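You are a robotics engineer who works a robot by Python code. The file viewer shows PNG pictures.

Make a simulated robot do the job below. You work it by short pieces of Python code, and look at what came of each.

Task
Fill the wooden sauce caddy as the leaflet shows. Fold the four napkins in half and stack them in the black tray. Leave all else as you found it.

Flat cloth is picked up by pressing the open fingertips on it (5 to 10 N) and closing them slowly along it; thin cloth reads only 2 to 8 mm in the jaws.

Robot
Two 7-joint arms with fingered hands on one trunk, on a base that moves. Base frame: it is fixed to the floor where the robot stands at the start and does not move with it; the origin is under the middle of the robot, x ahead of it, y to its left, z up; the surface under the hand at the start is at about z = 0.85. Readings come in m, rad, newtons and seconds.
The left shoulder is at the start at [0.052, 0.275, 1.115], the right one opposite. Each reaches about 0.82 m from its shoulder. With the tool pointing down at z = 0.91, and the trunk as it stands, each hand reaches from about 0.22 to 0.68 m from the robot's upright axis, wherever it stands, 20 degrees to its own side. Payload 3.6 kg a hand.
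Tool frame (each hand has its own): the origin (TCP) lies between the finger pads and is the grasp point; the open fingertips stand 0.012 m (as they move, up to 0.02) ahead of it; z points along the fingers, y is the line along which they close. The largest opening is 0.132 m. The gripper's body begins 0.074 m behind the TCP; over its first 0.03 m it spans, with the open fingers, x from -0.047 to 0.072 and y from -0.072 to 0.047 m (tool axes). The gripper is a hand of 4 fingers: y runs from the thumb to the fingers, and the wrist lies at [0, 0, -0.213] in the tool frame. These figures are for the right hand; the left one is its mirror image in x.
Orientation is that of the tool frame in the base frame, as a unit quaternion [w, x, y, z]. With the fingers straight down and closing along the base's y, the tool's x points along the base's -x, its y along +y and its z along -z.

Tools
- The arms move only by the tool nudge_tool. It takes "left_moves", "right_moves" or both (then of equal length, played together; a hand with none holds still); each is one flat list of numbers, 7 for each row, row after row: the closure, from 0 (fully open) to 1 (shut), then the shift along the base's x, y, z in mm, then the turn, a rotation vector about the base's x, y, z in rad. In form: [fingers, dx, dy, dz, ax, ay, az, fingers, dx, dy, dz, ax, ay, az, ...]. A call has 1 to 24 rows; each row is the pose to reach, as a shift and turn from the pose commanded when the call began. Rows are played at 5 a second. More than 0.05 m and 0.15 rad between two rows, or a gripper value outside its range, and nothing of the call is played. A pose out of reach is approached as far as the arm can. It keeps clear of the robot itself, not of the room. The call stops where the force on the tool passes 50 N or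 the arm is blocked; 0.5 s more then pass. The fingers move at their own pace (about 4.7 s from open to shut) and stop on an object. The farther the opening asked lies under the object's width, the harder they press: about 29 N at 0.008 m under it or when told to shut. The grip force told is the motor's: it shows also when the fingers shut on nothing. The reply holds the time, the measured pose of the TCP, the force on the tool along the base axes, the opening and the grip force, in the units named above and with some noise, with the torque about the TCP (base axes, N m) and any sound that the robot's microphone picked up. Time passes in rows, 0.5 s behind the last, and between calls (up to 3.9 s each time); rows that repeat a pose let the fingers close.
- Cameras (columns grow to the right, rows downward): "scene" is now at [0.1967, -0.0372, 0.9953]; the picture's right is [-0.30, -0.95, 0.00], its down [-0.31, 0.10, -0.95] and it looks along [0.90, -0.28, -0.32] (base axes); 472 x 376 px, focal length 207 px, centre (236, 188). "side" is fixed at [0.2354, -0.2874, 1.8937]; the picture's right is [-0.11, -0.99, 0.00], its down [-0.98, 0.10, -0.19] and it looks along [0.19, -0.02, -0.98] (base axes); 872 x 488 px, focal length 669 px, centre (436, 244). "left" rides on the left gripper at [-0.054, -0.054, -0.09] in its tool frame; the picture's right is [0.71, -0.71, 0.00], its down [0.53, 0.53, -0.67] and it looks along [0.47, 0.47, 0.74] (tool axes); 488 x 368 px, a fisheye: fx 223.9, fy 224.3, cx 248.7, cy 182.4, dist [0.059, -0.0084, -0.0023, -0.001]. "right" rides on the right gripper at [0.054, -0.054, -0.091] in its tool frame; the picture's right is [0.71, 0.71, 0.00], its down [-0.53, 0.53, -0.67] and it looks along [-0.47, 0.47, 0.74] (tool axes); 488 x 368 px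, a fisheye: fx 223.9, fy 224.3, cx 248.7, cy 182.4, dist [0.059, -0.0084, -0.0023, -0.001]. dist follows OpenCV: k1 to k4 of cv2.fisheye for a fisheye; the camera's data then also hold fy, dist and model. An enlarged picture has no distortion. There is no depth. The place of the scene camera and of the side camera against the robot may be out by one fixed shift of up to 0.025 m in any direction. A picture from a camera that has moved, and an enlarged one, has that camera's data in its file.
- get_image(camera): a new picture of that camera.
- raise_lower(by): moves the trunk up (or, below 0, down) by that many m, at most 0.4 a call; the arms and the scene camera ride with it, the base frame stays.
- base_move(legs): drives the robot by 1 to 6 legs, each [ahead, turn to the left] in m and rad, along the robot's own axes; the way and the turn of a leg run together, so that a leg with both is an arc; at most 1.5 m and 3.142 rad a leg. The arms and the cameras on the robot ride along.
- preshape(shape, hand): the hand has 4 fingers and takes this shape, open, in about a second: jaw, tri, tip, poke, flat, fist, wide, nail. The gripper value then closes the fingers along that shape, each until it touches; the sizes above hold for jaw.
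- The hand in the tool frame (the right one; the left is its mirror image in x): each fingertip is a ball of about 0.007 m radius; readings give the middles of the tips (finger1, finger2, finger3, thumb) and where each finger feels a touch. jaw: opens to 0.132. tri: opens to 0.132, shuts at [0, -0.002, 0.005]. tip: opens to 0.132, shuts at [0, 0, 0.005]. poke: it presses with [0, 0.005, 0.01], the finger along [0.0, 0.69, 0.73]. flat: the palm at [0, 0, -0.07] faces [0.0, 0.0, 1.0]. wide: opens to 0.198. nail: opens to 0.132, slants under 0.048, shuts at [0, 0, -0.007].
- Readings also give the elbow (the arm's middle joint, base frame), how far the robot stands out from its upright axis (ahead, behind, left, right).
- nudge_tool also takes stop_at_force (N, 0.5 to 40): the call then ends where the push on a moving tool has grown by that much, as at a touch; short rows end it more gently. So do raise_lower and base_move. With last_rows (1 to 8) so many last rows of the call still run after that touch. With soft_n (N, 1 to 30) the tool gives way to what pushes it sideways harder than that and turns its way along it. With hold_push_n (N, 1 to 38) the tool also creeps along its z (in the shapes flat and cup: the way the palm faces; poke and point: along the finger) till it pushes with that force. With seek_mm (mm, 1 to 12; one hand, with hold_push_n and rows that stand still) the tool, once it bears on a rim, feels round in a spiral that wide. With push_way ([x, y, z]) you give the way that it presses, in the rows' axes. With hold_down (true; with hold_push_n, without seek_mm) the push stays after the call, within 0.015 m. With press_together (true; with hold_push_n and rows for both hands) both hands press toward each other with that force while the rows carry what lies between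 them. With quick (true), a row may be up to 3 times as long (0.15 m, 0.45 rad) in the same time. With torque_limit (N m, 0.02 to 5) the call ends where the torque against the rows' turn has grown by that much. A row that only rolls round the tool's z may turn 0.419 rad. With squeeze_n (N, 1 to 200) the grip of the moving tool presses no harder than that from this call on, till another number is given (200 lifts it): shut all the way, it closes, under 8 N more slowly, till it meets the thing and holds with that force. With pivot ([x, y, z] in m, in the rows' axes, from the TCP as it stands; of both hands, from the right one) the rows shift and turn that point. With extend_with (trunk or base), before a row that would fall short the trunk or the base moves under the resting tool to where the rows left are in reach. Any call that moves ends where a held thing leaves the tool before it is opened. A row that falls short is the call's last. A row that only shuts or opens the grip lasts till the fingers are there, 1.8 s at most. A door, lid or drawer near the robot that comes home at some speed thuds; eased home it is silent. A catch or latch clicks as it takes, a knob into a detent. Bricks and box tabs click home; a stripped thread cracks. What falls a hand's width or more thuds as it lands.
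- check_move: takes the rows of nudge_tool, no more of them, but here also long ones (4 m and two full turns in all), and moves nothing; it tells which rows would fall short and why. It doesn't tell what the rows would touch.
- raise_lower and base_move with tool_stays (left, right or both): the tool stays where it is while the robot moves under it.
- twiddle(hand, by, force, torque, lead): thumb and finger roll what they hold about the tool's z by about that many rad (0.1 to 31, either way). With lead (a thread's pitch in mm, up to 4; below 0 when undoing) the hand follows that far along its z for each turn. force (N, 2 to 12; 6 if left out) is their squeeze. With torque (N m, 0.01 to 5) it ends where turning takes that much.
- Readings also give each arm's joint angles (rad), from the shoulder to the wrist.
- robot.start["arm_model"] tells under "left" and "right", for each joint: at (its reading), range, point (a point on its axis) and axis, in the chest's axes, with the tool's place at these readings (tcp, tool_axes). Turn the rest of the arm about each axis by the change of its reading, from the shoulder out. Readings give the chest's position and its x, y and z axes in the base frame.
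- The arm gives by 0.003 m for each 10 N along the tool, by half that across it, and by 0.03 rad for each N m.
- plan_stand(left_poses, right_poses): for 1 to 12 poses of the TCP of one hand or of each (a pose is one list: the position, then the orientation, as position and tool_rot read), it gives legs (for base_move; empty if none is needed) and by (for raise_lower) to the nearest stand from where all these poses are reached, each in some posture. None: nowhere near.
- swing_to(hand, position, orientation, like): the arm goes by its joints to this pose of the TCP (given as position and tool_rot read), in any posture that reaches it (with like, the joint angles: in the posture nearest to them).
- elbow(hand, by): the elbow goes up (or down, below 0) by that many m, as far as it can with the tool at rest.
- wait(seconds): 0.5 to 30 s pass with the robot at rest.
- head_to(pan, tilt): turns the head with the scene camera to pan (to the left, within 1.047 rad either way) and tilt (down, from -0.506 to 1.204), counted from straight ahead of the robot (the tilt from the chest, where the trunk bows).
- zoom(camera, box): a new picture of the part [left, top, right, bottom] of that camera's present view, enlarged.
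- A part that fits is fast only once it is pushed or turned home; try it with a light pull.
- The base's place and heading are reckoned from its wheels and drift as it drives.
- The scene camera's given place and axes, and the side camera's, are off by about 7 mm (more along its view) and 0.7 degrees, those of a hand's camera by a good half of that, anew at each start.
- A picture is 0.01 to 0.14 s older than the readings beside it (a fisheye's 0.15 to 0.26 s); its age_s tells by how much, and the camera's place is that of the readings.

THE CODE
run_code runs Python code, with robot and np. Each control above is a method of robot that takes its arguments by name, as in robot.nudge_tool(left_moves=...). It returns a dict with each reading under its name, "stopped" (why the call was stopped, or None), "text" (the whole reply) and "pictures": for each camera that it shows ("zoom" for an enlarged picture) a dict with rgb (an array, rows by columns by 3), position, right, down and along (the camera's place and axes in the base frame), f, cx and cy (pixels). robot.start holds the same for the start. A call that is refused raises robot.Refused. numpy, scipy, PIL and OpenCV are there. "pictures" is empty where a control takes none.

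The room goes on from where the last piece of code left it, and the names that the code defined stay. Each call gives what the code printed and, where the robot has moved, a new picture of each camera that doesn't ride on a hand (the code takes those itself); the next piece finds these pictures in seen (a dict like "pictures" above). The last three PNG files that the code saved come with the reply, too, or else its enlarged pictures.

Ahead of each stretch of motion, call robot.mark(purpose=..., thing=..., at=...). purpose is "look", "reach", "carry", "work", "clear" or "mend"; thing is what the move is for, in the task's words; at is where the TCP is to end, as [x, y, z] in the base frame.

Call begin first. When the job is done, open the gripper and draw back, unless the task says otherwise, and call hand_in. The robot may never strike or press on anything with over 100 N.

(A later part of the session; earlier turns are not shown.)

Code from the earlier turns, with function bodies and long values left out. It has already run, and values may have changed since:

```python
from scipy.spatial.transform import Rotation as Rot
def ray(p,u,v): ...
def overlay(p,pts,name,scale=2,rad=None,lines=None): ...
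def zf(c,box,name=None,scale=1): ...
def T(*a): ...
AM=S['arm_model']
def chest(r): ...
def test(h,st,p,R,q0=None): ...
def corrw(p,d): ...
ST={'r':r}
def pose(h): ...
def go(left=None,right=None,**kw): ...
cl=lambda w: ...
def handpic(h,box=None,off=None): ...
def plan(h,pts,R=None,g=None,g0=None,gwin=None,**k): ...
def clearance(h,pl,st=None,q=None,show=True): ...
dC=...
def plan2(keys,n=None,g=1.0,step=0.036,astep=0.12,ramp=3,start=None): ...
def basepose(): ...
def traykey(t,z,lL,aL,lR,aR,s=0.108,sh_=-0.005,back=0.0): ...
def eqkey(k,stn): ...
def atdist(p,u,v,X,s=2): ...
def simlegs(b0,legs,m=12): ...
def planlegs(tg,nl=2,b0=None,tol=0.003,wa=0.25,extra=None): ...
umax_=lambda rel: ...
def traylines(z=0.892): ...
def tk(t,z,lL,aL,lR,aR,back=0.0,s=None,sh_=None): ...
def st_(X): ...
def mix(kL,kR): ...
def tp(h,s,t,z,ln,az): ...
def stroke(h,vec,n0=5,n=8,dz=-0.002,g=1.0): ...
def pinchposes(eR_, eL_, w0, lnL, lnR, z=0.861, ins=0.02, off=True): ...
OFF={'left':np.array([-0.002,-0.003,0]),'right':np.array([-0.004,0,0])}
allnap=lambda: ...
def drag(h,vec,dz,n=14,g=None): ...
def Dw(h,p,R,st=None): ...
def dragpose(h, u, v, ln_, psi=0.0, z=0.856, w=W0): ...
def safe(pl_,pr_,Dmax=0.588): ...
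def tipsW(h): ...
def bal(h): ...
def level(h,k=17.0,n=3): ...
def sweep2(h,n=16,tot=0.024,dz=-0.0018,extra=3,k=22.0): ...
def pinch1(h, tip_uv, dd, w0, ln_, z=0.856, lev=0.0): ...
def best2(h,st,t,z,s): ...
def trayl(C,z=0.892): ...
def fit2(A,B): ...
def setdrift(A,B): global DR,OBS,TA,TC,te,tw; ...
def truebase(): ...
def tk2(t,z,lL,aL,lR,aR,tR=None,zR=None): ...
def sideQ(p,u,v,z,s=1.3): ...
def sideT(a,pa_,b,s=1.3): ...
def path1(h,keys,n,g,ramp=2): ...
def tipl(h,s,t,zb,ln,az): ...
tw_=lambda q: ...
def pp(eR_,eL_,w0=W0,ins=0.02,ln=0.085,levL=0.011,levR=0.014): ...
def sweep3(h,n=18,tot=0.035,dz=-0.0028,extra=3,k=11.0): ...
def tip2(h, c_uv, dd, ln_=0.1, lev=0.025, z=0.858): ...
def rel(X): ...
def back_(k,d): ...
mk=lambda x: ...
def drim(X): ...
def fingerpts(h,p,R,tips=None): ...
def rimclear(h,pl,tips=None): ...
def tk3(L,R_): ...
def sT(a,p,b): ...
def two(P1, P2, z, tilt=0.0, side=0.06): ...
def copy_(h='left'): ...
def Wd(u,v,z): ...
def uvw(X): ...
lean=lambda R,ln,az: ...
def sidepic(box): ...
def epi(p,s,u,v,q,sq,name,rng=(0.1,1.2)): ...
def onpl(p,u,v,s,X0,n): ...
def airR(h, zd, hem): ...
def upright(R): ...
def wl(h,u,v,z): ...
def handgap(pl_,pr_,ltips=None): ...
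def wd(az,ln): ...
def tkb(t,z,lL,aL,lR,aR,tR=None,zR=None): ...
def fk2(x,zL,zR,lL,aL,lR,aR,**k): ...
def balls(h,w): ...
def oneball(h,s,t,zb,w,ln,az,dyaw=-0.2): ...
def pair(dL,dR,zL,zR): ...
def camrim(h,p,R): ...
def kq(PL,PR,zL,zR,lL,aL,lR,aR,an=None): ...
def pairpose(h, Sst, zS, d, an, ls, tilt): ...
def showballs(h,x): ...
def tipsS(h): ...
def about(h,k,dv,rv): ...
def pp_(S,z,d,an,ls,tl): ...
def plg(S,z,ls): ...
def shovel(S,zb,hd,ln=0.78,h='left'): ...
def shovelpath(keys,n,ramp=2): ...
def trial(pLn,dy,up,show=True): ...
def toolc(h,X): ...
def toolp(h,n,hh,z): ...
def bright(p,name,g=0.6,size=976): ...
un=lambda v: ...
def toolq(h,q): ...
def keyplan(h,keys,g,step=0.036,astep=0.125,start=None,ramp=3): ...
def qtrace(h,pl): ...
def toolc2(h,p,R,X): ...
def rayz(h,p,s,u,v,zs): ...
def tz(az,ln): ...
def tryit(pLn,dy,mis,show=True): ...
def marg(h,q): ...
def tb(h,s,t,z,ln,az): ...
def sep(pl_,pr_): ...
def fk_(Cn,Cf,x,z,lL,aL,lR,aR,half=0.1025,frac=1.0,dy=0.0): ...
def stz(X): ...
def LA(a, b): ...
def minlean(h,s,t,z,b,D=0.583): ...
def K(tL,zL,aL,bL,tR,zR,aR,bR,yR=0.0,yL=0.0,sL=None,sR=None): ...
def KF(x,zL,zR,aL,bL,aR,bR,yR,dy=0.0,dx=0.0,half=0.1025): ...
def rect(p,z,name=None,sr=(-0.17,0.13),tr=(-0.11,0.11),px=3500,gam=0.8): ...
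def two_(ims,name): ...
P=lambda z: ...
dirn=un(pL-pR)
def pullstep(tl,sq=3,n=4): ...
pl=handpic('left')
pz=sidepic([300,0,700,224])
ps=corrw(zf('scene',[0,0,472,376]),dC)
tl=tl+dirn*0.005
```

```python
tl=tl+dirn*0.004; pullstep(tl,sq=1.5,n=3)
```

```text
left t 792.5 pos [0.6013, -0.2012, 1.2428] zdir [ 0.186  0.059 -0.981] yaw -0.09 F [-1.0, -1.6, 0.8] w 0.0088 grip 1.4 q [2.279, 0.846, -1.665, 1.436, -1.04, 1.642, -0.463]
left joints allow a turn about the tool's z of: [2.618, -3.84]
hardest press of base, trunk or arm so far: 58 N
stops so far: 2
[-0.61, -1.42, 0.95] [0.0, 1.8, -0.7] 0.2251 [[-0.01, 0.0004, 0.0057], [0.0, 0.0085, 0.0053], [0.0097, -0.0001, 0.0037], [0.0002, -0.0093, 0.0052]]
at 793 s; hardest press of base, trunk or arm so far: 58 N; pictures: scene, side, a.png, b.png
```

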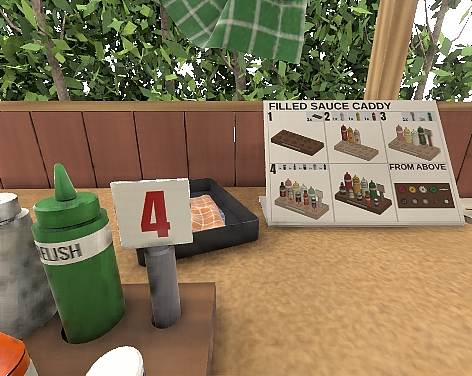

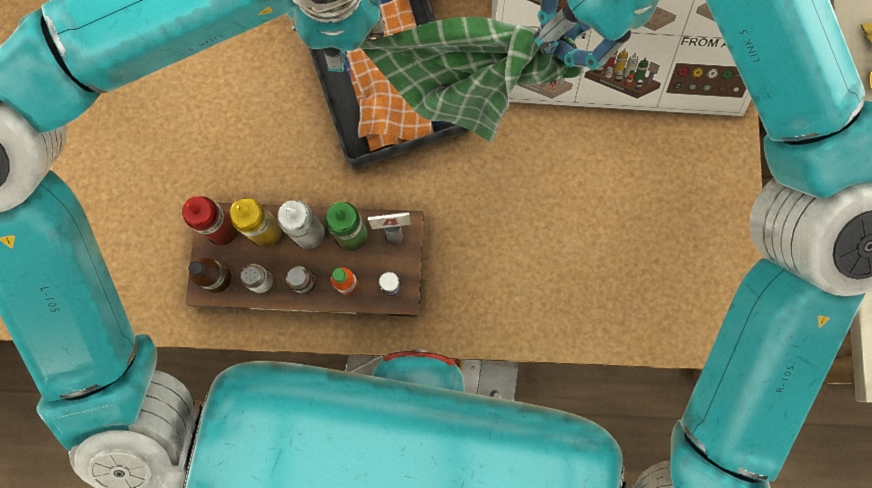

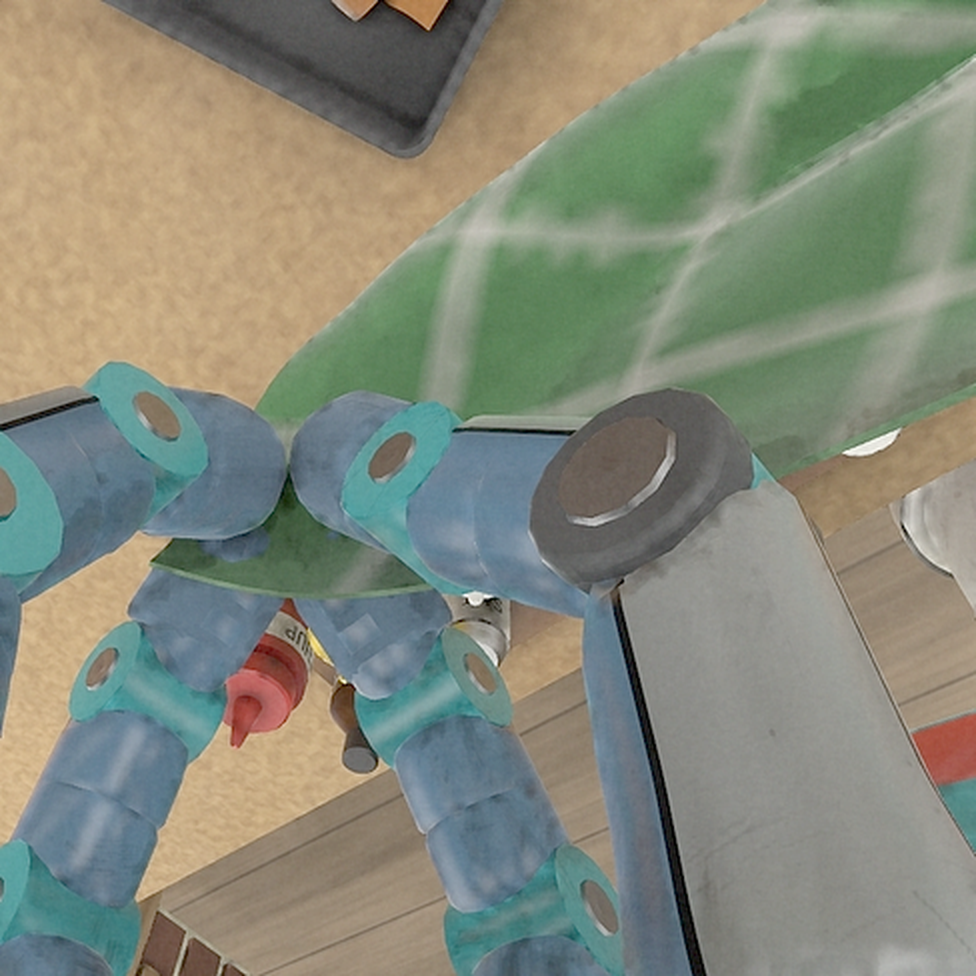

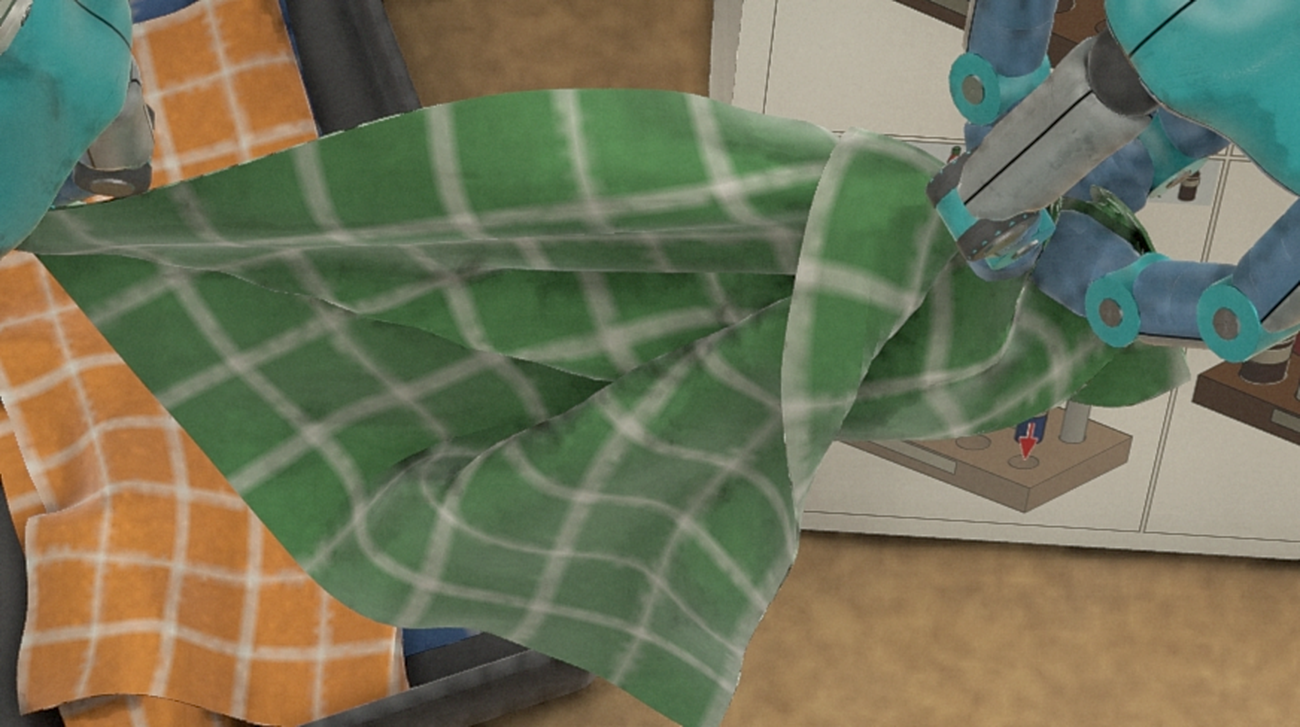

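```python
az=1.08
RLd=airR('left',tz(az,0.66),tz(az,0.66-np.pi/2)); PLd=np.array([0.635,-0.21,1.275])
RRw=airR('right',tz(0.35,np.pi/2-0.45),[0.4,0,1]); PRw=np.array([0.48,-0.29,1.13])
pL,RL_=pose('left'); pR,RR_=pose('right')
print((RLd*RL_.inv()).magnitude(),(RRw*RR_.inv()).magnitude(),(RRw*RR_.inv()).as_rotvec())
pl_=keyplan('left',[(PLd,RLd)],1.0); print(len(pl_)); print(qtrace('left',pl_).round(2)[[0,-1]])
pr_=keyplan('right',[(np.array([0.53,-0.44,1.26]),Rot.from_rotvec(0.3*(RRw*RR_.inv()).as_rotvec())*RR_),(np.array([0.47,-0.40,1.17]),Rot.from_rotvec(0.7*(RRw*RR_.inv()).as_rotvec())*RR_),(PRw+[-0.01,-0.03,0],RRw)],cl(0.052))
print(len(pr_)); print(qtrace('right',pr_).round(2))
```

```text
0.6341945239736594 2.5459331274849166 [ 1.2554  0.5607 -2.1428]
8
[[ 2.28  0.83 -1.68  1.42 -1.05  1.65 -0.45  0.    0.  ]
 [ 2.36  0.44 -1.89  0.99 -1.21  1.95 -0.32  0.    0.  ]]
23
[[ 1.93  0.68 -1.03  1.02 -1.04  1.84 -1.3   0.    0.  ]
 [ 1.9   0.72 -1.01  1.07 -1.02  1.81 -1.23  0.    0.  ]
 [ 1.87  0.77 -1.    1.15 -0.99  1.75 -1.12  0.    0.  ]
 [ 1.83  0.84 -0.98  1.24 -0.96  1.68 -0.99  0.    0.  ]
 [ 1.78  0.9  -0.97  1.34 -0.94  1.59 -0.87  0.    0.  ]
 [ 1.74  0.96 -0.96  1.44 -0.92  1.5  -0.75  0.    0.  ]
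 [ 1.7   1.03 -0.95  1.54 -0.92  1.41 -0.63  0.    0.  ]
 [ 1.66  1.09 -0.94  1.64 -0.92  1.3  -0.5   0.    0.  ]
 [ 1.63  1.15 -0.94  1.76 -0.93  1.19 -0.37  0.    0.  ]
 [ 1.59  1.22 -0.95  1.88 -0.96  1.06 -0.22  0.    0.  ]
 [ 1.57  1.28 -0.97  2.   -1.02  0.93 -0.06  0.    0.  ]
 [ 1.56  1.33 -1.02  2.12 -1.11  0.8   0.14  0.    0.  ]
 [ 1.58  1.37 -1.07  2.23 -1.25  0.69  0.38  0.    0.  ]
 [ 1.61  1.39 -1.14  2.33 -1.47  0.6   0.69  0.    0.  ]
 [ 1.62  1.38 -1.18  2.41 -1.74  0.59  1.06  0.    0.  ]
 [ 1.58  1.33 -1.16  2.46 -1.99  0.66  1.4   0.    0.01]
 [ 1.51  1.25 -1.09  2.46 -2.17  0.81  1.65  0.02  0.05]
 [ 1.42  1.12 -0.99  2.46 -2.28  1.01  1.82  0.04  0.09]
 [ 1.34  0.96 -0.92  2.46 -2.38  1.25  1.94  0.04  0.1 ]
 [ 1.28  0.77 -0.88  2.46 -2.48  1.48  2.02  0.04  0.1 ]
 [ 1.25  0.61 -0.87  2.46 -2.57  1.67  2.07  0.03  0.08]
 [ 1.22  0.5  -0.86  2.46 -2.64  1.78  2.09  0.02  0.06]
 [ 1.2   0.43 -0.85  2.46 -2.69  1.83  2.08  0.02  0.05]]
at 793 s; hardest press of base, trunk or arm so far: 58 N; pictures: none, as the robot has not moved
```

```python
print(Dw('right',PRw,RRw),Dw('left',PLd,RLd))
p1=pL+np.array([0.003,-0.012,0.012])
a=[(1.0,pL+(p1-pL)*f,RL_) for f in(0.3,0.75,1.0)]
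b=keyplan('left',[(PLd,RLd)],1.0,step=0.02,astep=0.07,start=(p1,RL_))
pl_=a+b
pr_=[(1.0,pR,RR_)]*3+[(cl(0.056),pR,RR_)]*6
nrest=len(pl_)-len(pr_)
pr_+=[(cl(0.056),pR+np.array([-0.012,-0.02,0.0])*f,RR_) for f in np.linspace(0,1,nrest+1)[1:]**1.5]
print(len(pl_),len(pr_),[round(np.linalg.norm(x[1]-y[1]),3) for x,y in zip(pl_,pr_)],handgap(pl_,pr_).min())
if safe(pl_,pr_):
    robot.mark(purpose='mend',thing='green napkin',at=list(map(float,PLd)))
    r=go(pl_,pr_,squeeze_n=25)
    pl=handpic('left'); bright(pl,'a.png',0.6)
    pr=handpic('right'); bright(pr,'c.png',0.6)
    pz=sidepic([250,0,650,224]); bright(pz,'b.png',0.8,1300)
```

```text
0.26335179302710354 0.5570885863768924
15 15 [np.float64(0.221), np.float64(0.215), np.float64(0.212), np.float64(0.212), np.float64(0.213), np.float64(0.213), np.float64(0.214), np.float64(0.215), np.float64(0.216), np.float64(0.219), np.float64(0.223), np.float64(0.227), np.float64(0.233), np.float64(0.238), np.float64(0.244)] -0.003
left Dmax 0.557 q2min 0.44 clear [0.267 0.222 0.348 0.326] g 1.0 1.0
right Dmax 0.556 q2min 0.66 clear [0.347 0.299 0.396 0.426] g 1.0 0.58
every row is in reach
left t 796.8 pos [0.6345, -0.2099, 1.2751] zdir [ 0.294  0.549 -0.783] yaw 0.413 F [-0.6, 0.3, 0.8] w 0.0083 grip 25.0 q [2.423, 0.41, -2.03, 0.991, -1.103, 1.892, -0.354]
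right t 796.8 pos [0.5533, -0.4402, 1.2799] zdir [-0.025  0.366 -0.93 ] yaw -2.576 F [-0.3, -0.1, -0.5] w 0.0566 grip 0.2 q [1.913, 0.737, -1.016, 1.084, -1.033, 1.866, -1.319]
left joints allow a turn about the tool's z of: [2.618, -3.491]
right joints allow a turn about the tool's z of: [4.887, -1.745]
hardest press of base, trunk or arm so far: 58 N
stops so far: 2
at 798 s; hardest press of base, trunk or arm so far: 58 N; pictures: scene, side, a.png, c.png, b.png
```

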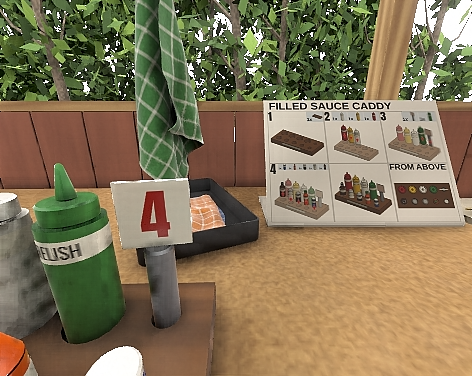

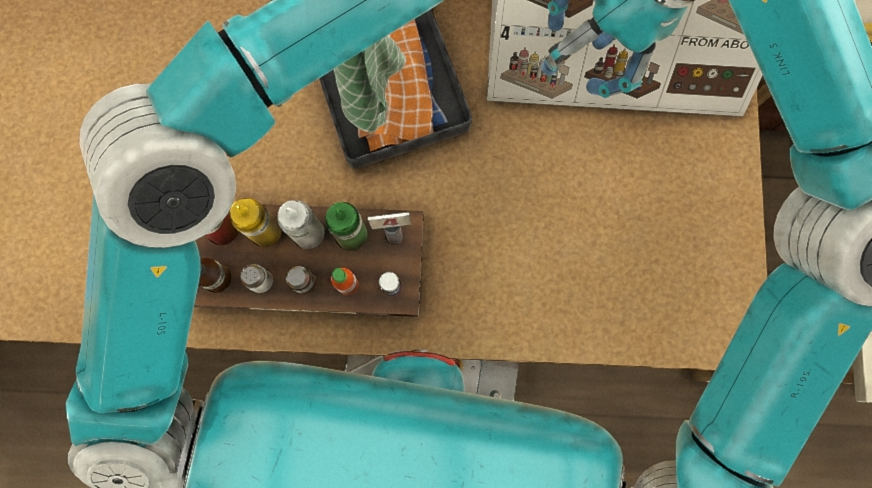

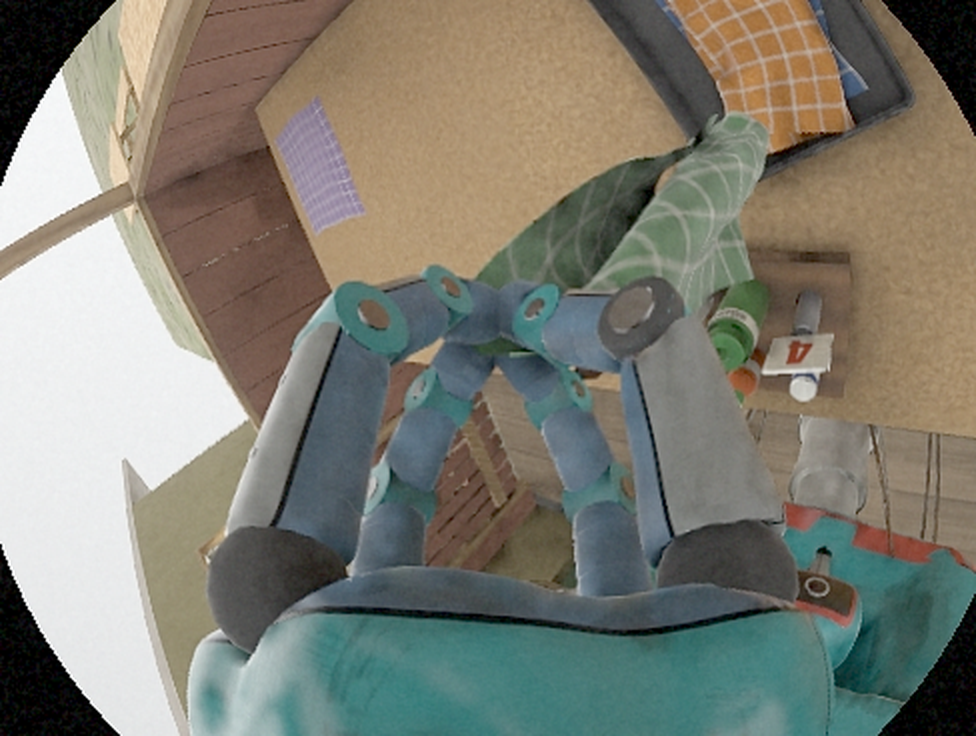

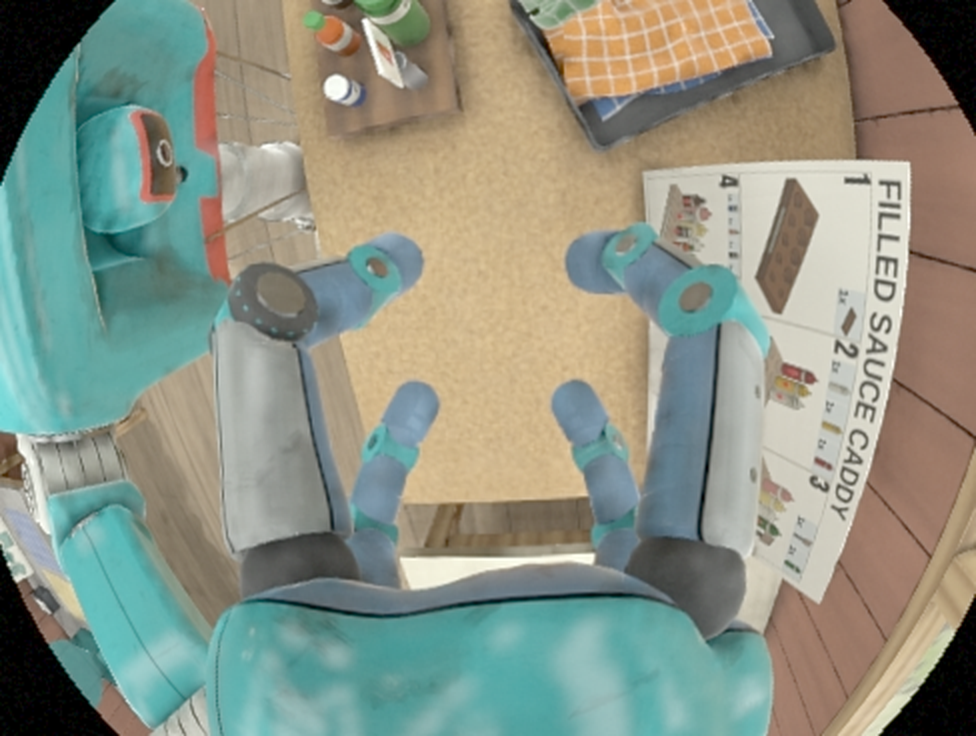

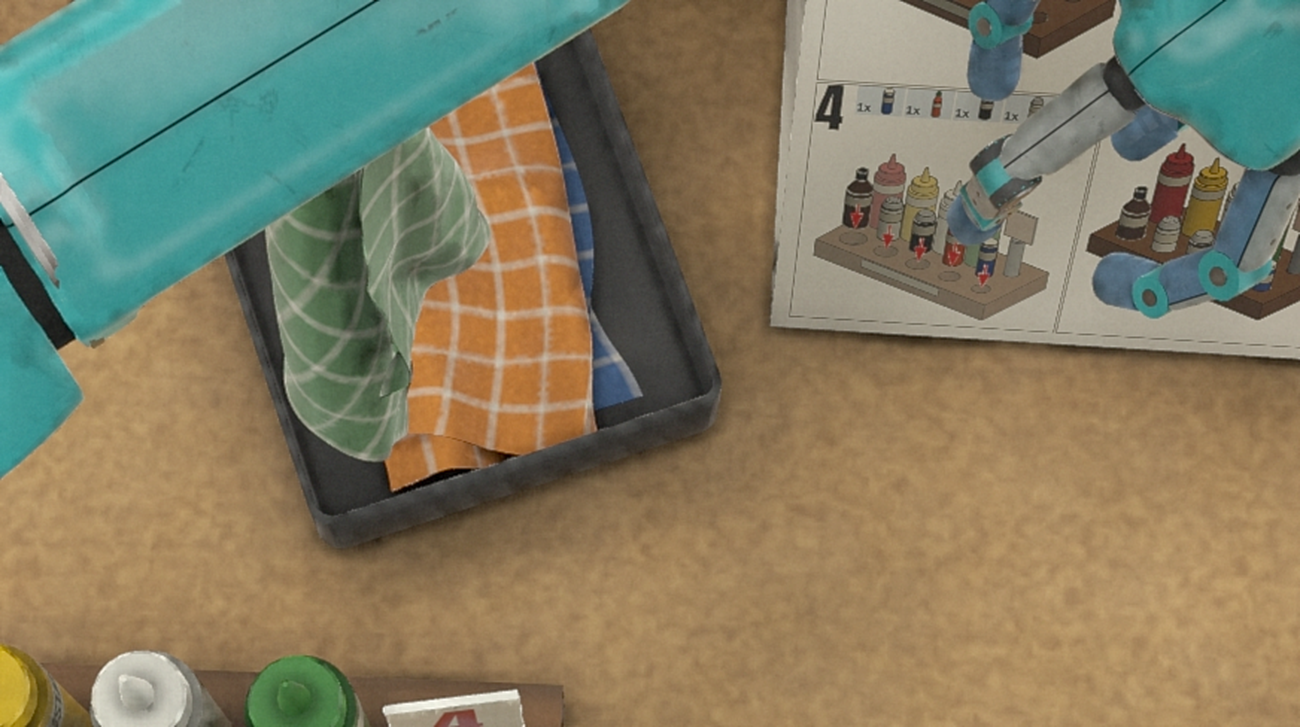

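```python
pl=handpic('left',[190,30,410,230]); bright(pl,'a.png',0.6)
ps=corrw(zf('scene',[80,0,260,200]),dC); bright(ps,'c.png',0.7)
pz=sidepic([310,10,450,150]); bright(pz,'b.png',0.8,976)
print(ST['r']['left_fingertips'])
```

```text
[[-0.006, 0.0001, 0.0033], [0.0003, 0.0083, 0.0038], [0.0076, 0.0002, 0.0014], [-0.0002, -0.0068, 0.0028]]
at 804 s; hardest press of base, trunk or arm so far: 58 N; pictures: a.png, c.png, b.png
```

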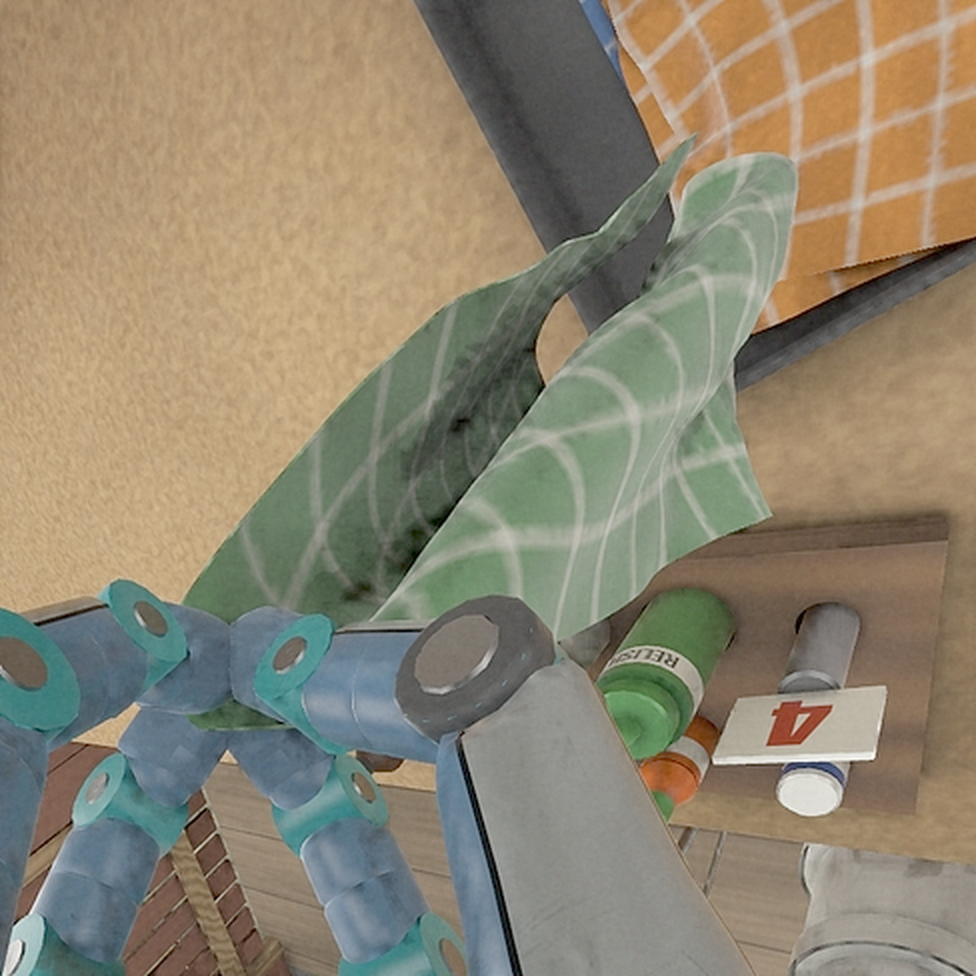

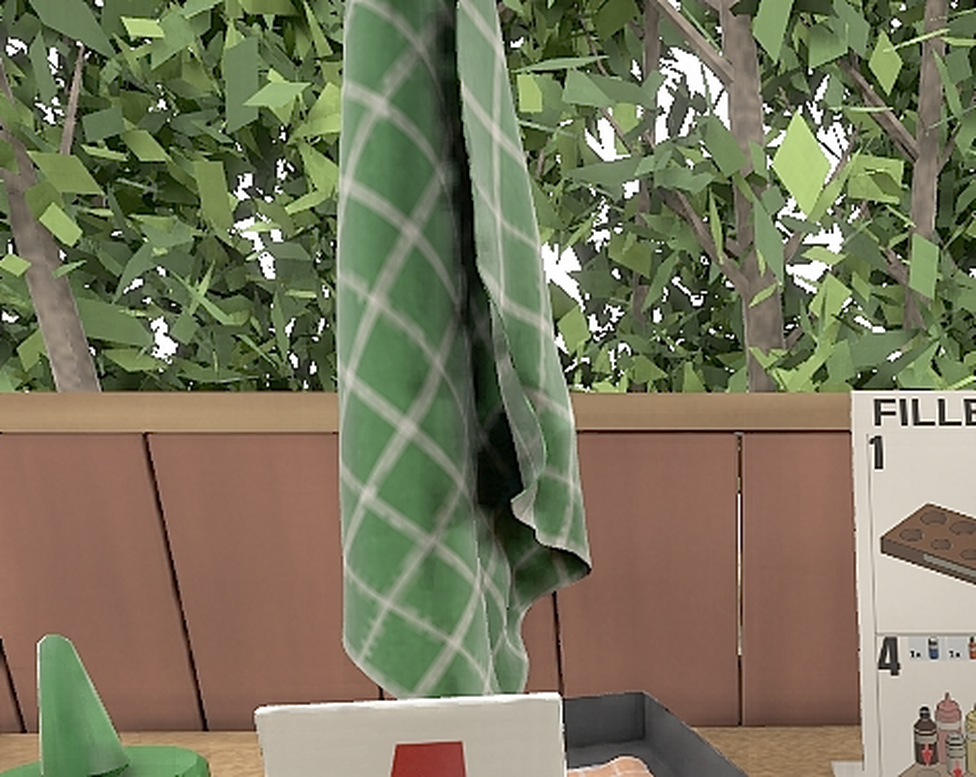

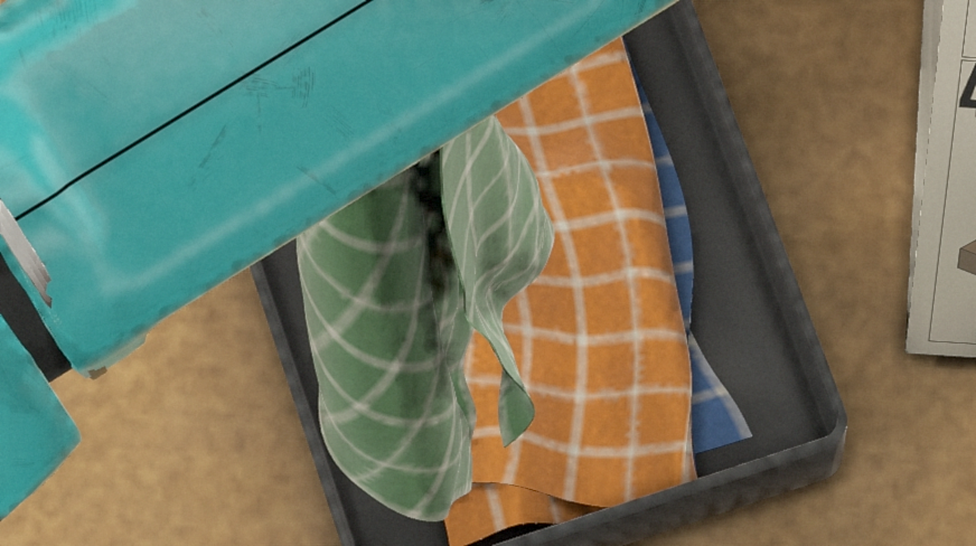

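```python
sl=976/pl['rgb'].shape[1]; ss=976/ps['rgb'].shape[1]; sz=976/pz['rgb'].shape[1]; print(sl,ss,sz)
A,e=T((pl,sl,771,516),(pz,sz,505,446),(ps,ss,513,503)); print(A,e)
print(T((pl,sl,771,516),(ps,ss,513,503)),T((pz,sz,505,446),(ps,ss,513,503)))
print('dist to grip',np.linalg.norm(A-pose('left')[0]))
# other side corner
print(T((pl,sl,695,135),(ps,ss,500,640)))
# loop on the side edge
print(T((pl,sl,793,165),(pz,sz,551,245),(ps,ss,590,570)))
# side-edge points
epi(pl,sl,742,440,ps,ss,'a.png',(0.15,0.5))
epi(pl,sl,700,545,ps,ss,'b.png',(0.15,0.5))
```

```text
2.0 2.0677966101694913 1.1192660550458715
[ 0.5766 -0.2384  1.0514] [3.  0.8 2.3]
(array([ 0.5764, -0.2389,  1.0513]), array([2.6, 2.6])) (array([ 0.5765, -0.237 ,  1.0519]), array([0.7, 0.7]))
dist to grip 0.23280909777907058
(array([ 0.6932, -0.2129,  0.9844]), array([6.5, 6.5]))
(array([ 0.6684, -0.2521,  1.0191]), array([4.4, 4.7, 1.9]))
at 804 s; hardest press of base, trunk or arm so far: 58 N; pictures: a.png, b.png
```

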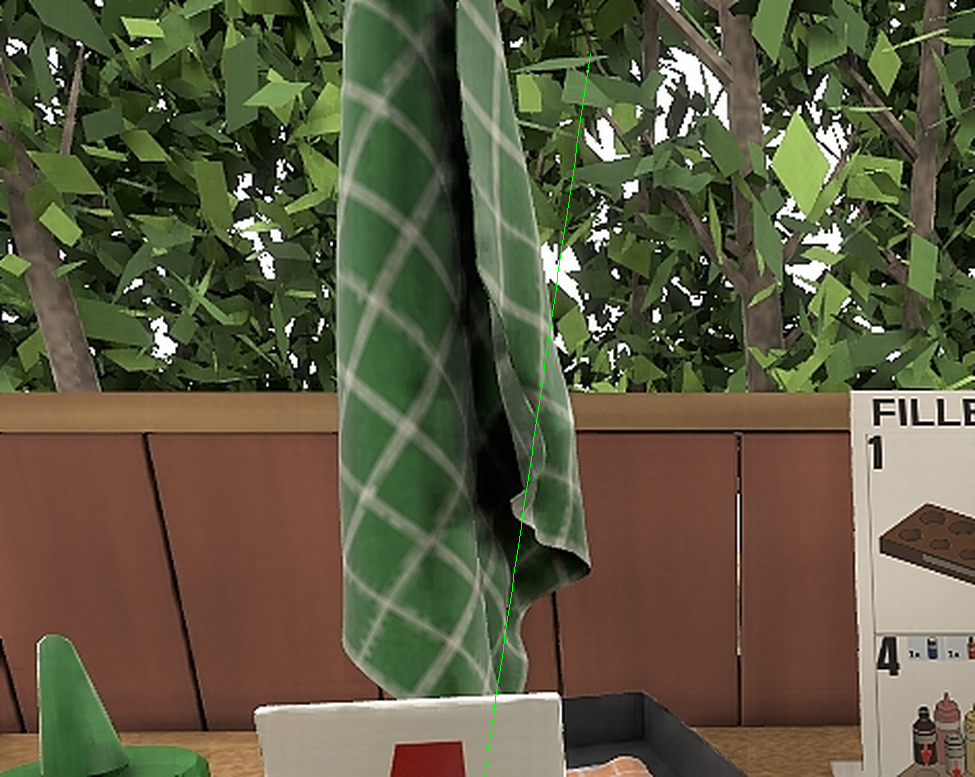

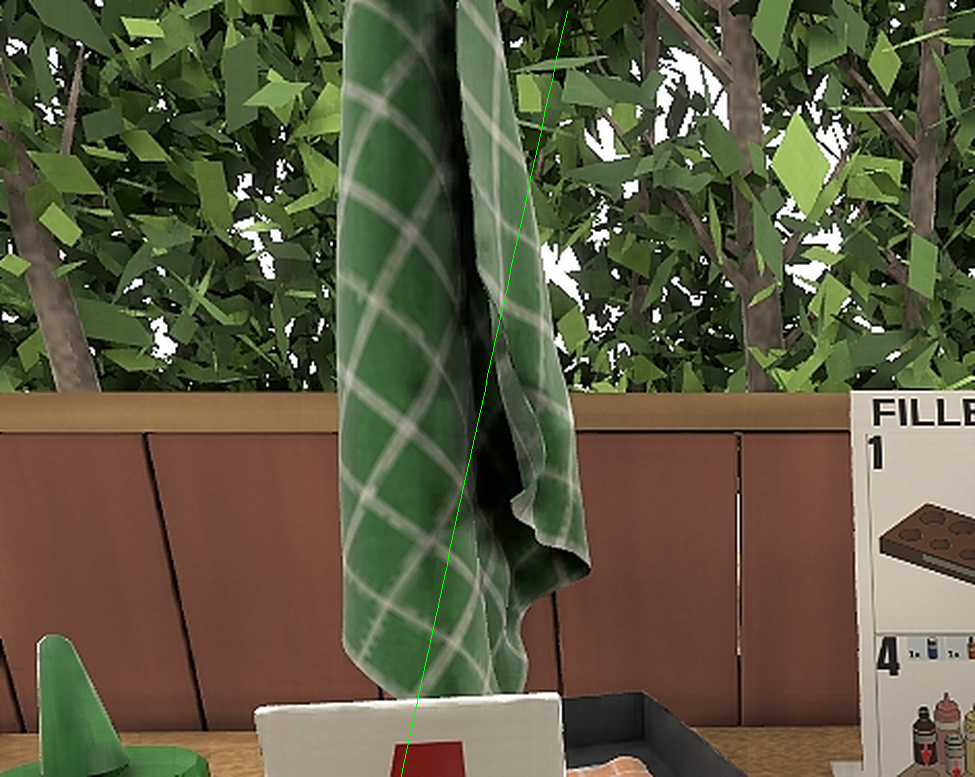

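```python
def epis(p,s,uvs,q,sq,name,rng=(0.15,0.5)):
    L=[]
    for u,v in uvs:
        o,d=ray(p,u/s,v/s); L.append(o+d*np.linspace(*rng,80)[:,None])
    overlay(q,None,name,sq,lines=L)
epis(ps,ss,[(405,430),(375,298),(368,492),(438,540),(345,650)],pz,sz*1.4,'a.png',(0.2,0.4))
epis(ps,ss,[(513,503),(535,535),(545,460),(500,370),(478,270)],pz,sz*1.4,'b.png',(0.2,0.4))
ps2=corrw(zf('scene',[150,60,210,150]),dC); bright(ps2,'c.png',0.6)
```

```text
at 805 s; hardest press of base, trunk or arm so far: 58 N; pictures: a.png, b.png, c.png
```

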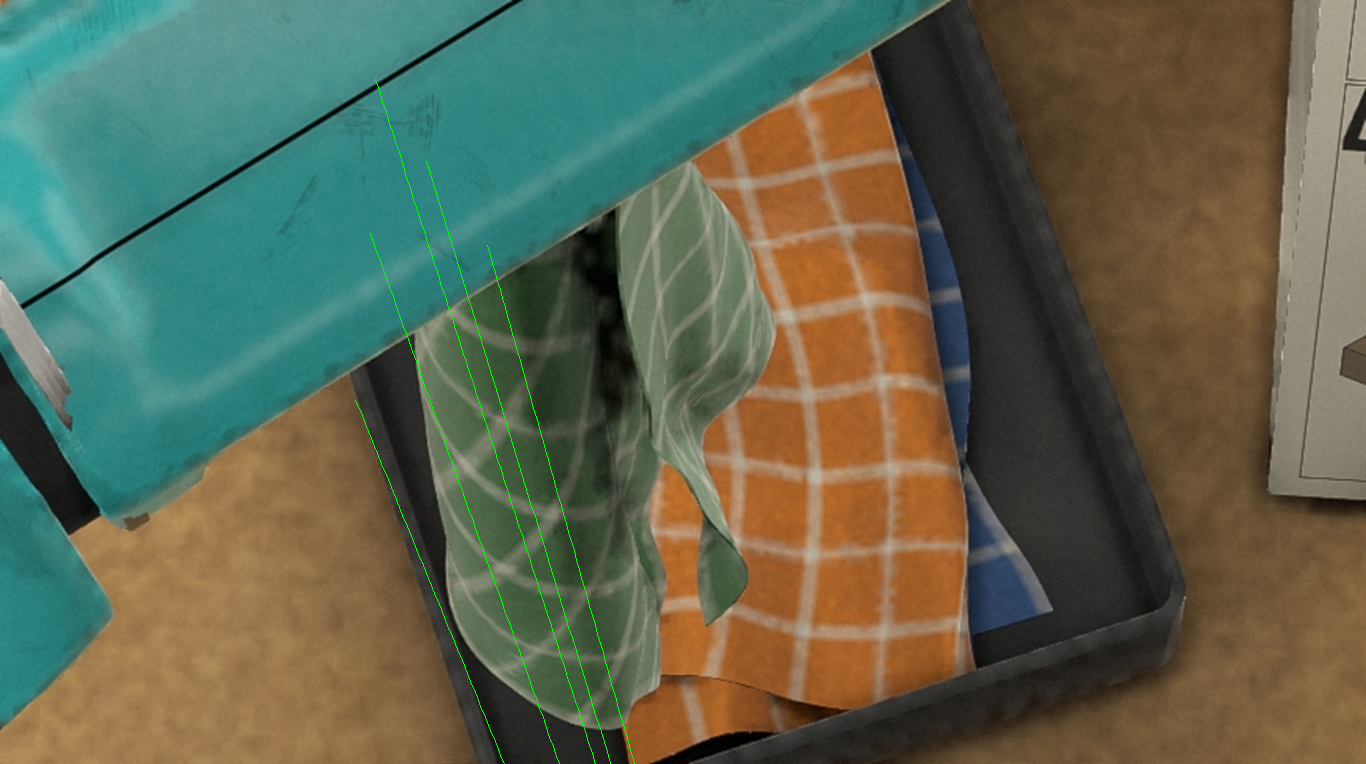

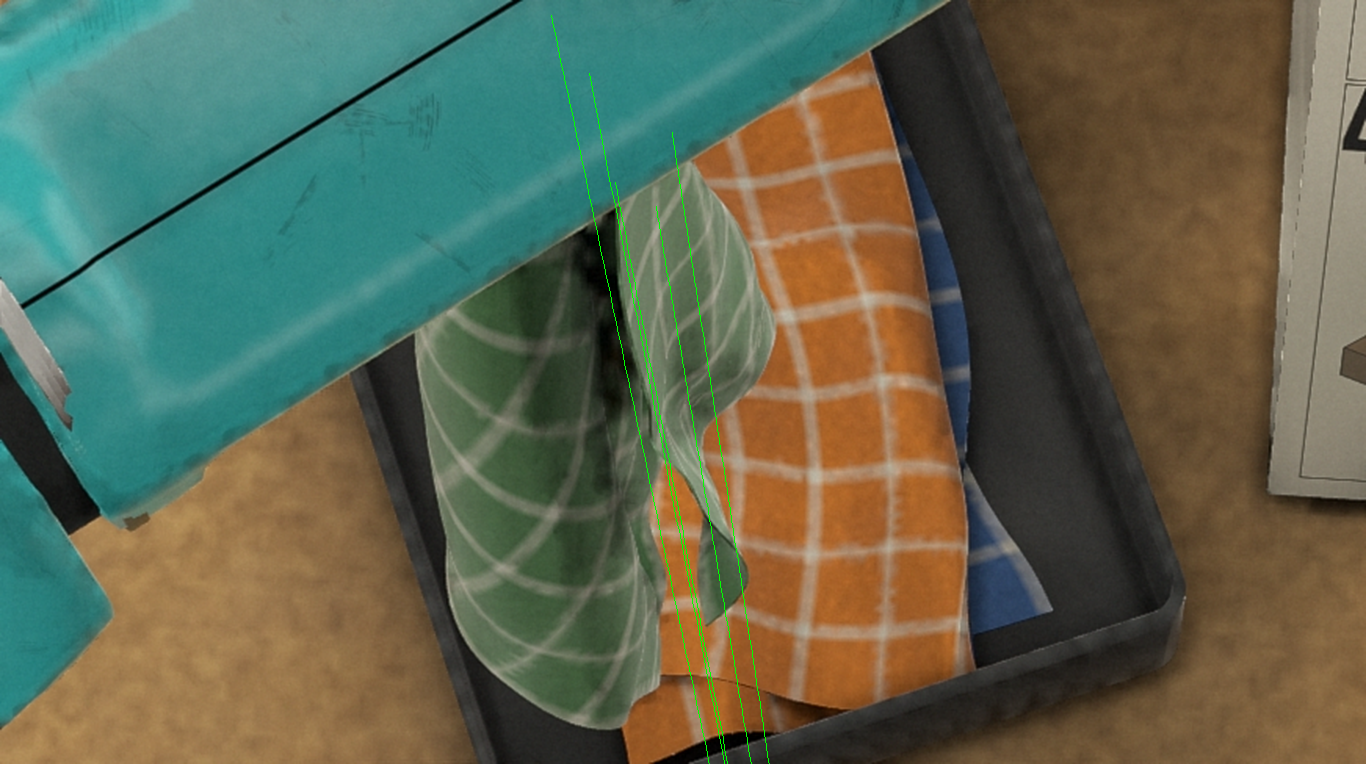

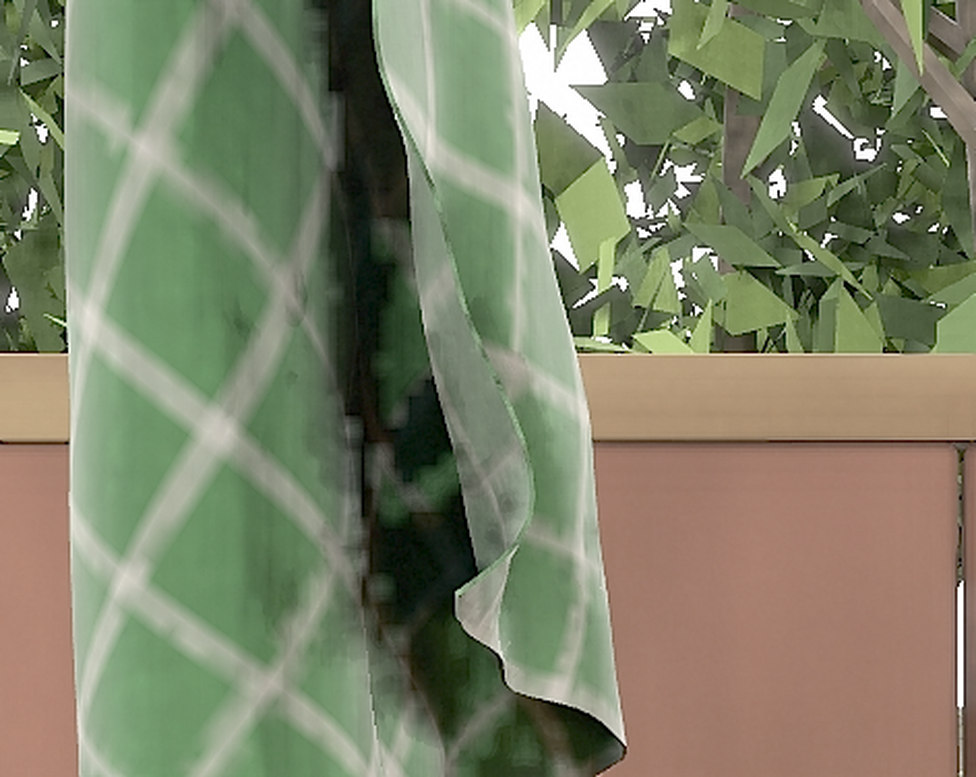

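```python
print(T((ps,ss,405,430),(pz,sz*1.4,550,512)),T((ps,ss,368,492),(pz,sz*1.4,505,568)),T((ps,ss,438,540),(pz,sz*1.4,592,590)))
print(T((ps,ss,545,460),(pz,sz*1.4,747,572)),T((ps,ss,500,370),(pz,sz*1.4,672,460)),T((ps,ss,535,540),(pz,sz*1.4,705,440)))
print([np.round(x,2) for x in AM['right']['range']])
B0=np.array([0.600,-0.240,1.061])
for dz in(0,0.03):
  for a_ in(0.3,0.5,0.7):
    for dn in(0.45,0.3,0.15):
        R=airR('right',tz(a_,np.pi/2-dn),[0.4,0,1]); z=R.apply([0,0,1])
        pts=[(cl(0.04),B0+[0,0,dz]-z*d,R) for d in(0.07,0.035,0.0)]
        q=np.array([1.25,0.6,-0.87,2.4,-2.57,1.67,2.07]); o=[]
        for _,p,R_ in pts:
            q,e,er=test('right',chest(ST['r']),p,R_,q); q,e,er=test('right',chest(ST['r']),p,R_,q); o.append(np.r_[q,e,er])
        print(dz,a_,dn,np.round(o[0],2),np.round(o[-1],2),clearance('right',pts,q=q,show=False)[1].round(3))
```

```text
(array([ 0.596 , -0.2018,  1.0751]), array([1.8, 1.8])) (array([ 0.5908, -0.1888,  1.0553]), array([1.7, 1.7])) (array([ 0.5912, -0.2086,  1.0395]), array([0.8, 0.8]))
(array([ 0.5838, -0.2474,  1.0654]), array([0.8, 0.8])) (array([ 0.5995, -0.2328,  1.0944]), array([0.8, 0.8])) (array([ 0.6301, -0.2363,  1.0366]), array([1.1, 1.1]))
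[array([-1.15,  2.97]), array([-0.4 ,  2.57]), array([-2.57,  2.57]), array([0.03, 2.51]), array([-2.86,  2.86]), array([-2.01,  2.01]), array([-3.,  3.])]
0 0.3 0.45 [ 1.31  0.34 -1.09  2.16 -2.81  1.61  2.19  0.    0.  ] [ 1.4   0.34 -1.23  1.91 -2.81  1.36  2.26  0.    0.  ] [0.05  0.053 0.109 0.09 ]
0 0.3 0.3 [ 1.89  0.44 -1.7   2.22 -2.81  1.43  2.95  0.01  0.03] [ 1.89  0.36 -1.77  1.95 -2.81  1.23  2.95  0.01  0.05] [0.034 0.037 0.099 0.068]
0 0.3 0.15 [ 1.85  0.39 -1.79  2.24 -2.81  1.57  2.95  0.05  0.26] [ 1.84  0.34 -1.81  1.97 -2.81  1.35  2.95  0.05  0.25] [0.016 0.023 0.088 0.053]
0 0.5 0.45 [ 1.19  0.45 -0.98  2.2  -2.72  1.37  2.02  0.    0.  ] [ 1.2   0.35 -1.04  1.93 -2.77  1.2   1.97  0.    0.  ] [0.056 0.056 0.125 0.098]
0 0.5 0.3 [ 1.3   0.57 -1.23  2.26 -2.81  1.24  2.32  0.03  0.14] [ 1.41  0.48 -1.35  1.98 -2.81  1.06  2.42  0.03  0.17] [0.041 0.04  0.118 0.08 ]
0 0.5 0.15 [ 0.17 -0.35 -0.53  2.24 -2.81  1.14  0.71  0.05  0.28] [ 0.35 -0.35 -0.47  1.96 -2.81  0.99  0.8   0.05  0.29] [0.026 0.026 0.11  0.066]
0 0.7 0.45 [ 1.13  0.56 -0.9   2.16 -2.51  1.11  1.83  0.    0.  ] [ 1.15  0.41 -0.98  1.91 -2.58  0.99  1.78  0.    0.  ] [0.065 0.061 0.142 0.111]
0 0.7 0.3 [ 1.02  0.59 -0.95  2.21 -2.74  0.97  1.9   0.    0.  ] [ 1.08  0.43 -1.    1.94 -2.78  0.86  1.87  0.    0.  ] [0.053 0.046 0.136 0.094]
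0 0.7 0.15 [ 0.63  0.33 -0.71  2.2  -2.81  0.91  1.45  0.    0.  ] [ 0.67  0.11 -0.66  1.92 -2.81  0.84  1.27  0.    0.  ] [0.041 0.033 0.132 0.078]
0.03 0.3 0.45 [ 1.35  0.33 -1.01  2.16 -2.75  1.66  2.14  0.    0.  ] [ 1.33  0.29 -1.06  1.92 -2.81  1.44  2.1   0.    0.  ] [0.077 0.078 0.129 0.118]
0.03 0.3 0.3 [ 1.73  0.48 -1.47  2.23 -2.81  1.49  2.7   0.    0.  ] [ 1.87  0.41 -1.67  1.96 -2.81  1.23  2.85  0.    0.  ] [0.062 0.065 0.118 0.095]
0.03 0.3 0.15 [ 1.89  0.43 -1.73  2.25 -2.81  1.54  2.95  0.04  0.18] [ 1.89  0.37 -1.77  1.99 -2.81  1.33  2.95  0.04  0.19] [0.045 0.05  0.105 0.074]
0.03 0.5 0.45 [ 1.25  0.45 -0.92  2.19 -2.64  1.41  2.01  0.    0.  ] [ 1.25  0.36 -0.99  1.94 -2.7   1.24  1.95  0.    0.  ] [0.081 0.081 0.142 0.125]
0.03 0.5 0.3 [ 1.34  0.57 -1.16  2.26 -2.81  1.26  2.28  0.01  0.05] [ 1.47  0.5  -1.31  1.99 -2.81  1.07  2.4   0.02  0.09] [0.067 0.069 0.132 0.103]
0.03 0.5 0.15 [ 0.91  0.39 -0.93  2.3  -2.81  1.24  1.9   0.06  0.31] [ 1.09  0.36 -1.04  2.03 -2.81  1.08  2.07  0.06  0.32] [0.052 0.053 0.123 0.089]
0.03 0.7 0.45 [ 1.18  0.56 -0.85  2.16 -2.44  1.16  1.82  0.    0.  ] [ 1.2   0.41 -0.93  1.91 -2.52  1.04  1.77  0.    0.  ] [0.087 0.084 0.156 0.137]
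0.03 0.7 0.3 [ 1.08  0.58 -0.9   2.22 -2.66  1.02  1.89  0.    0.  ] [ 1.12  0.43 -0.96  1.95 -2.71  0.91  1.85  0.    0.  ] [0.077 0.073 0.148 0.117]
0.03 0.7 0.15 [ 0.79  0.43 -0.76  2.23 -2.81  0.94  1.65  0.    0.  ] [ 0.8   0.2  -0.71  1.95 -2.81  0.88  1.45  0.    0.  ] [0.063 0.059 0.141 0.097]
at 805 s; hardest press of base, trunk or arm so far: 58 N; pictures: none, as the robot has not moved
```

```python
hem=np.array([0.37,0.05,0.93]); side=np.array([0.93,0,-0.37])
RRw=airR('right',tz(0.7,np.pi/2-0.2),hem); B1=B0+[0,0,0.03]
PRw=B1-0.058*side-RRw.apply([0,0,0.003])-OFF['right']
pR,RR_=pose('right'); rv=(RRw*RR_.inv()).as_rotvec(); print(np.linalg.norm(rv),PRw)
pr_=keyplan('right',[(np.array([0.545,-0.42,1.235]),Rot.from_rotvec(0.35*rv)*RR_),(np.array([0.525,-0.33,1.15]),Rot.from_rotvec(0.78*rv)*RR_),(PRw,RRw)],cl(0.046))
print(qtrace('right',pr_).round(2))
PLd2=PLd+[0,0,0.03]
pl_=plan('left',[PLd2],RLd,1.0,n=12); pl_+=[pl_[-1]]*(len(pr_)-12)
print(handgap(pl_,pr_,None).min(),safe(pl_,pr_))
```

```text
2.336488643506955 [ 0.5478 -0.2419  1.1131]
[[ 1.9   0.74 -1.01  1.09 -1.02  1.85 -1.29  0.    0.  ]
 [ 1.88  0.76 -1.    1.12 -1.    1.82 -1.23  0.    0.  ]
 [ 1.84  0.79 -0.99  1.16 -0.97  1.77 -1.15  0.    0.  ]
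 [ 1.79  0.82 -0.98  1.22 -0.93  1.7  -1.04  0.    0.  ]
 [ 1.75  0.86 -0.96  1.28 -0.9   1.62 -0.94  0.    0.  ]
 [ 1.7   0.9  -0.95  1.35 -0.88  1.53 -0.84  0.    0.  ]
 [ 1.65  0.93 -0.94  1.43 -0.86  1.43 -0.74  0.    0.  ]
 [ 1.6   0.97 -0.94  1.51 -0.85  1.32 -0.65  0.    0.  ]
 [ 1.55  1.01 -0.94  1.59 -0.84  1.21 -0.55  0.    0.  ]
 [ 1.51  1.04 -0.94  1.68 -0.85  1.08 -0.44  0.    0.  ]
 [ 1.47  1.07 -0.96  1.78 -0.87  0.95 -0.33  0.    0.  ]
 [ 1.44  1.1  -0.99  1.87 -0.91  0.8  -0.2   0.    0.  ]
 [ 1.44  1.12 -1.04  1.96 -0.98  0.65 -0.05  0.    0.  ]
 [ 1.47  1.14 -1.14  2.05 -1.1   0.47  0.16  0.    0.  ]
 [ 1.58  1.15 -1.33  2.12 -1.32  0.27  0.48  0.    0.  ]
 [ 1.55  1.11 -1.33  2.19 -1.99  0.25  1.22  0.    0.  ]
 [ 1.34  1.   -1.11  2.23 -2.28  0.46  1.48  0.    0.  ]
 [ 1.22  0.86 -1.01  2.25 -2.47  0.63  1.65  0.    0.  ]
 [ 1.15  0.71 -0.97  2.24 -2.63  0.79  1.77  0.    0.  ]
 [ 1.11  0.59 -0.96  2.22 -2.76  0.9   1.86  0.    0.  ]
 [ 1.03  0.46 -0.91  2.19 -2.81  1.    1.82  0.    0.01]
 [ 0.92  0.33 -0.82  2.17 -2.81  1.07  1.68  0.    0.03]]
left Dmax 0.571 q2min 0.38 clear [0.296 0.261 0.377 0.336] g 1.0 1.0
right Dmax 0.544 q2min 0.33 clear [0.067 0.068 0.131 0.134] g 0.65 0.65
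every row is in reach
-0.0 True
at 805 s; hardest press of base, trunk or arm so far: 58 N; pictures: scene, side
```

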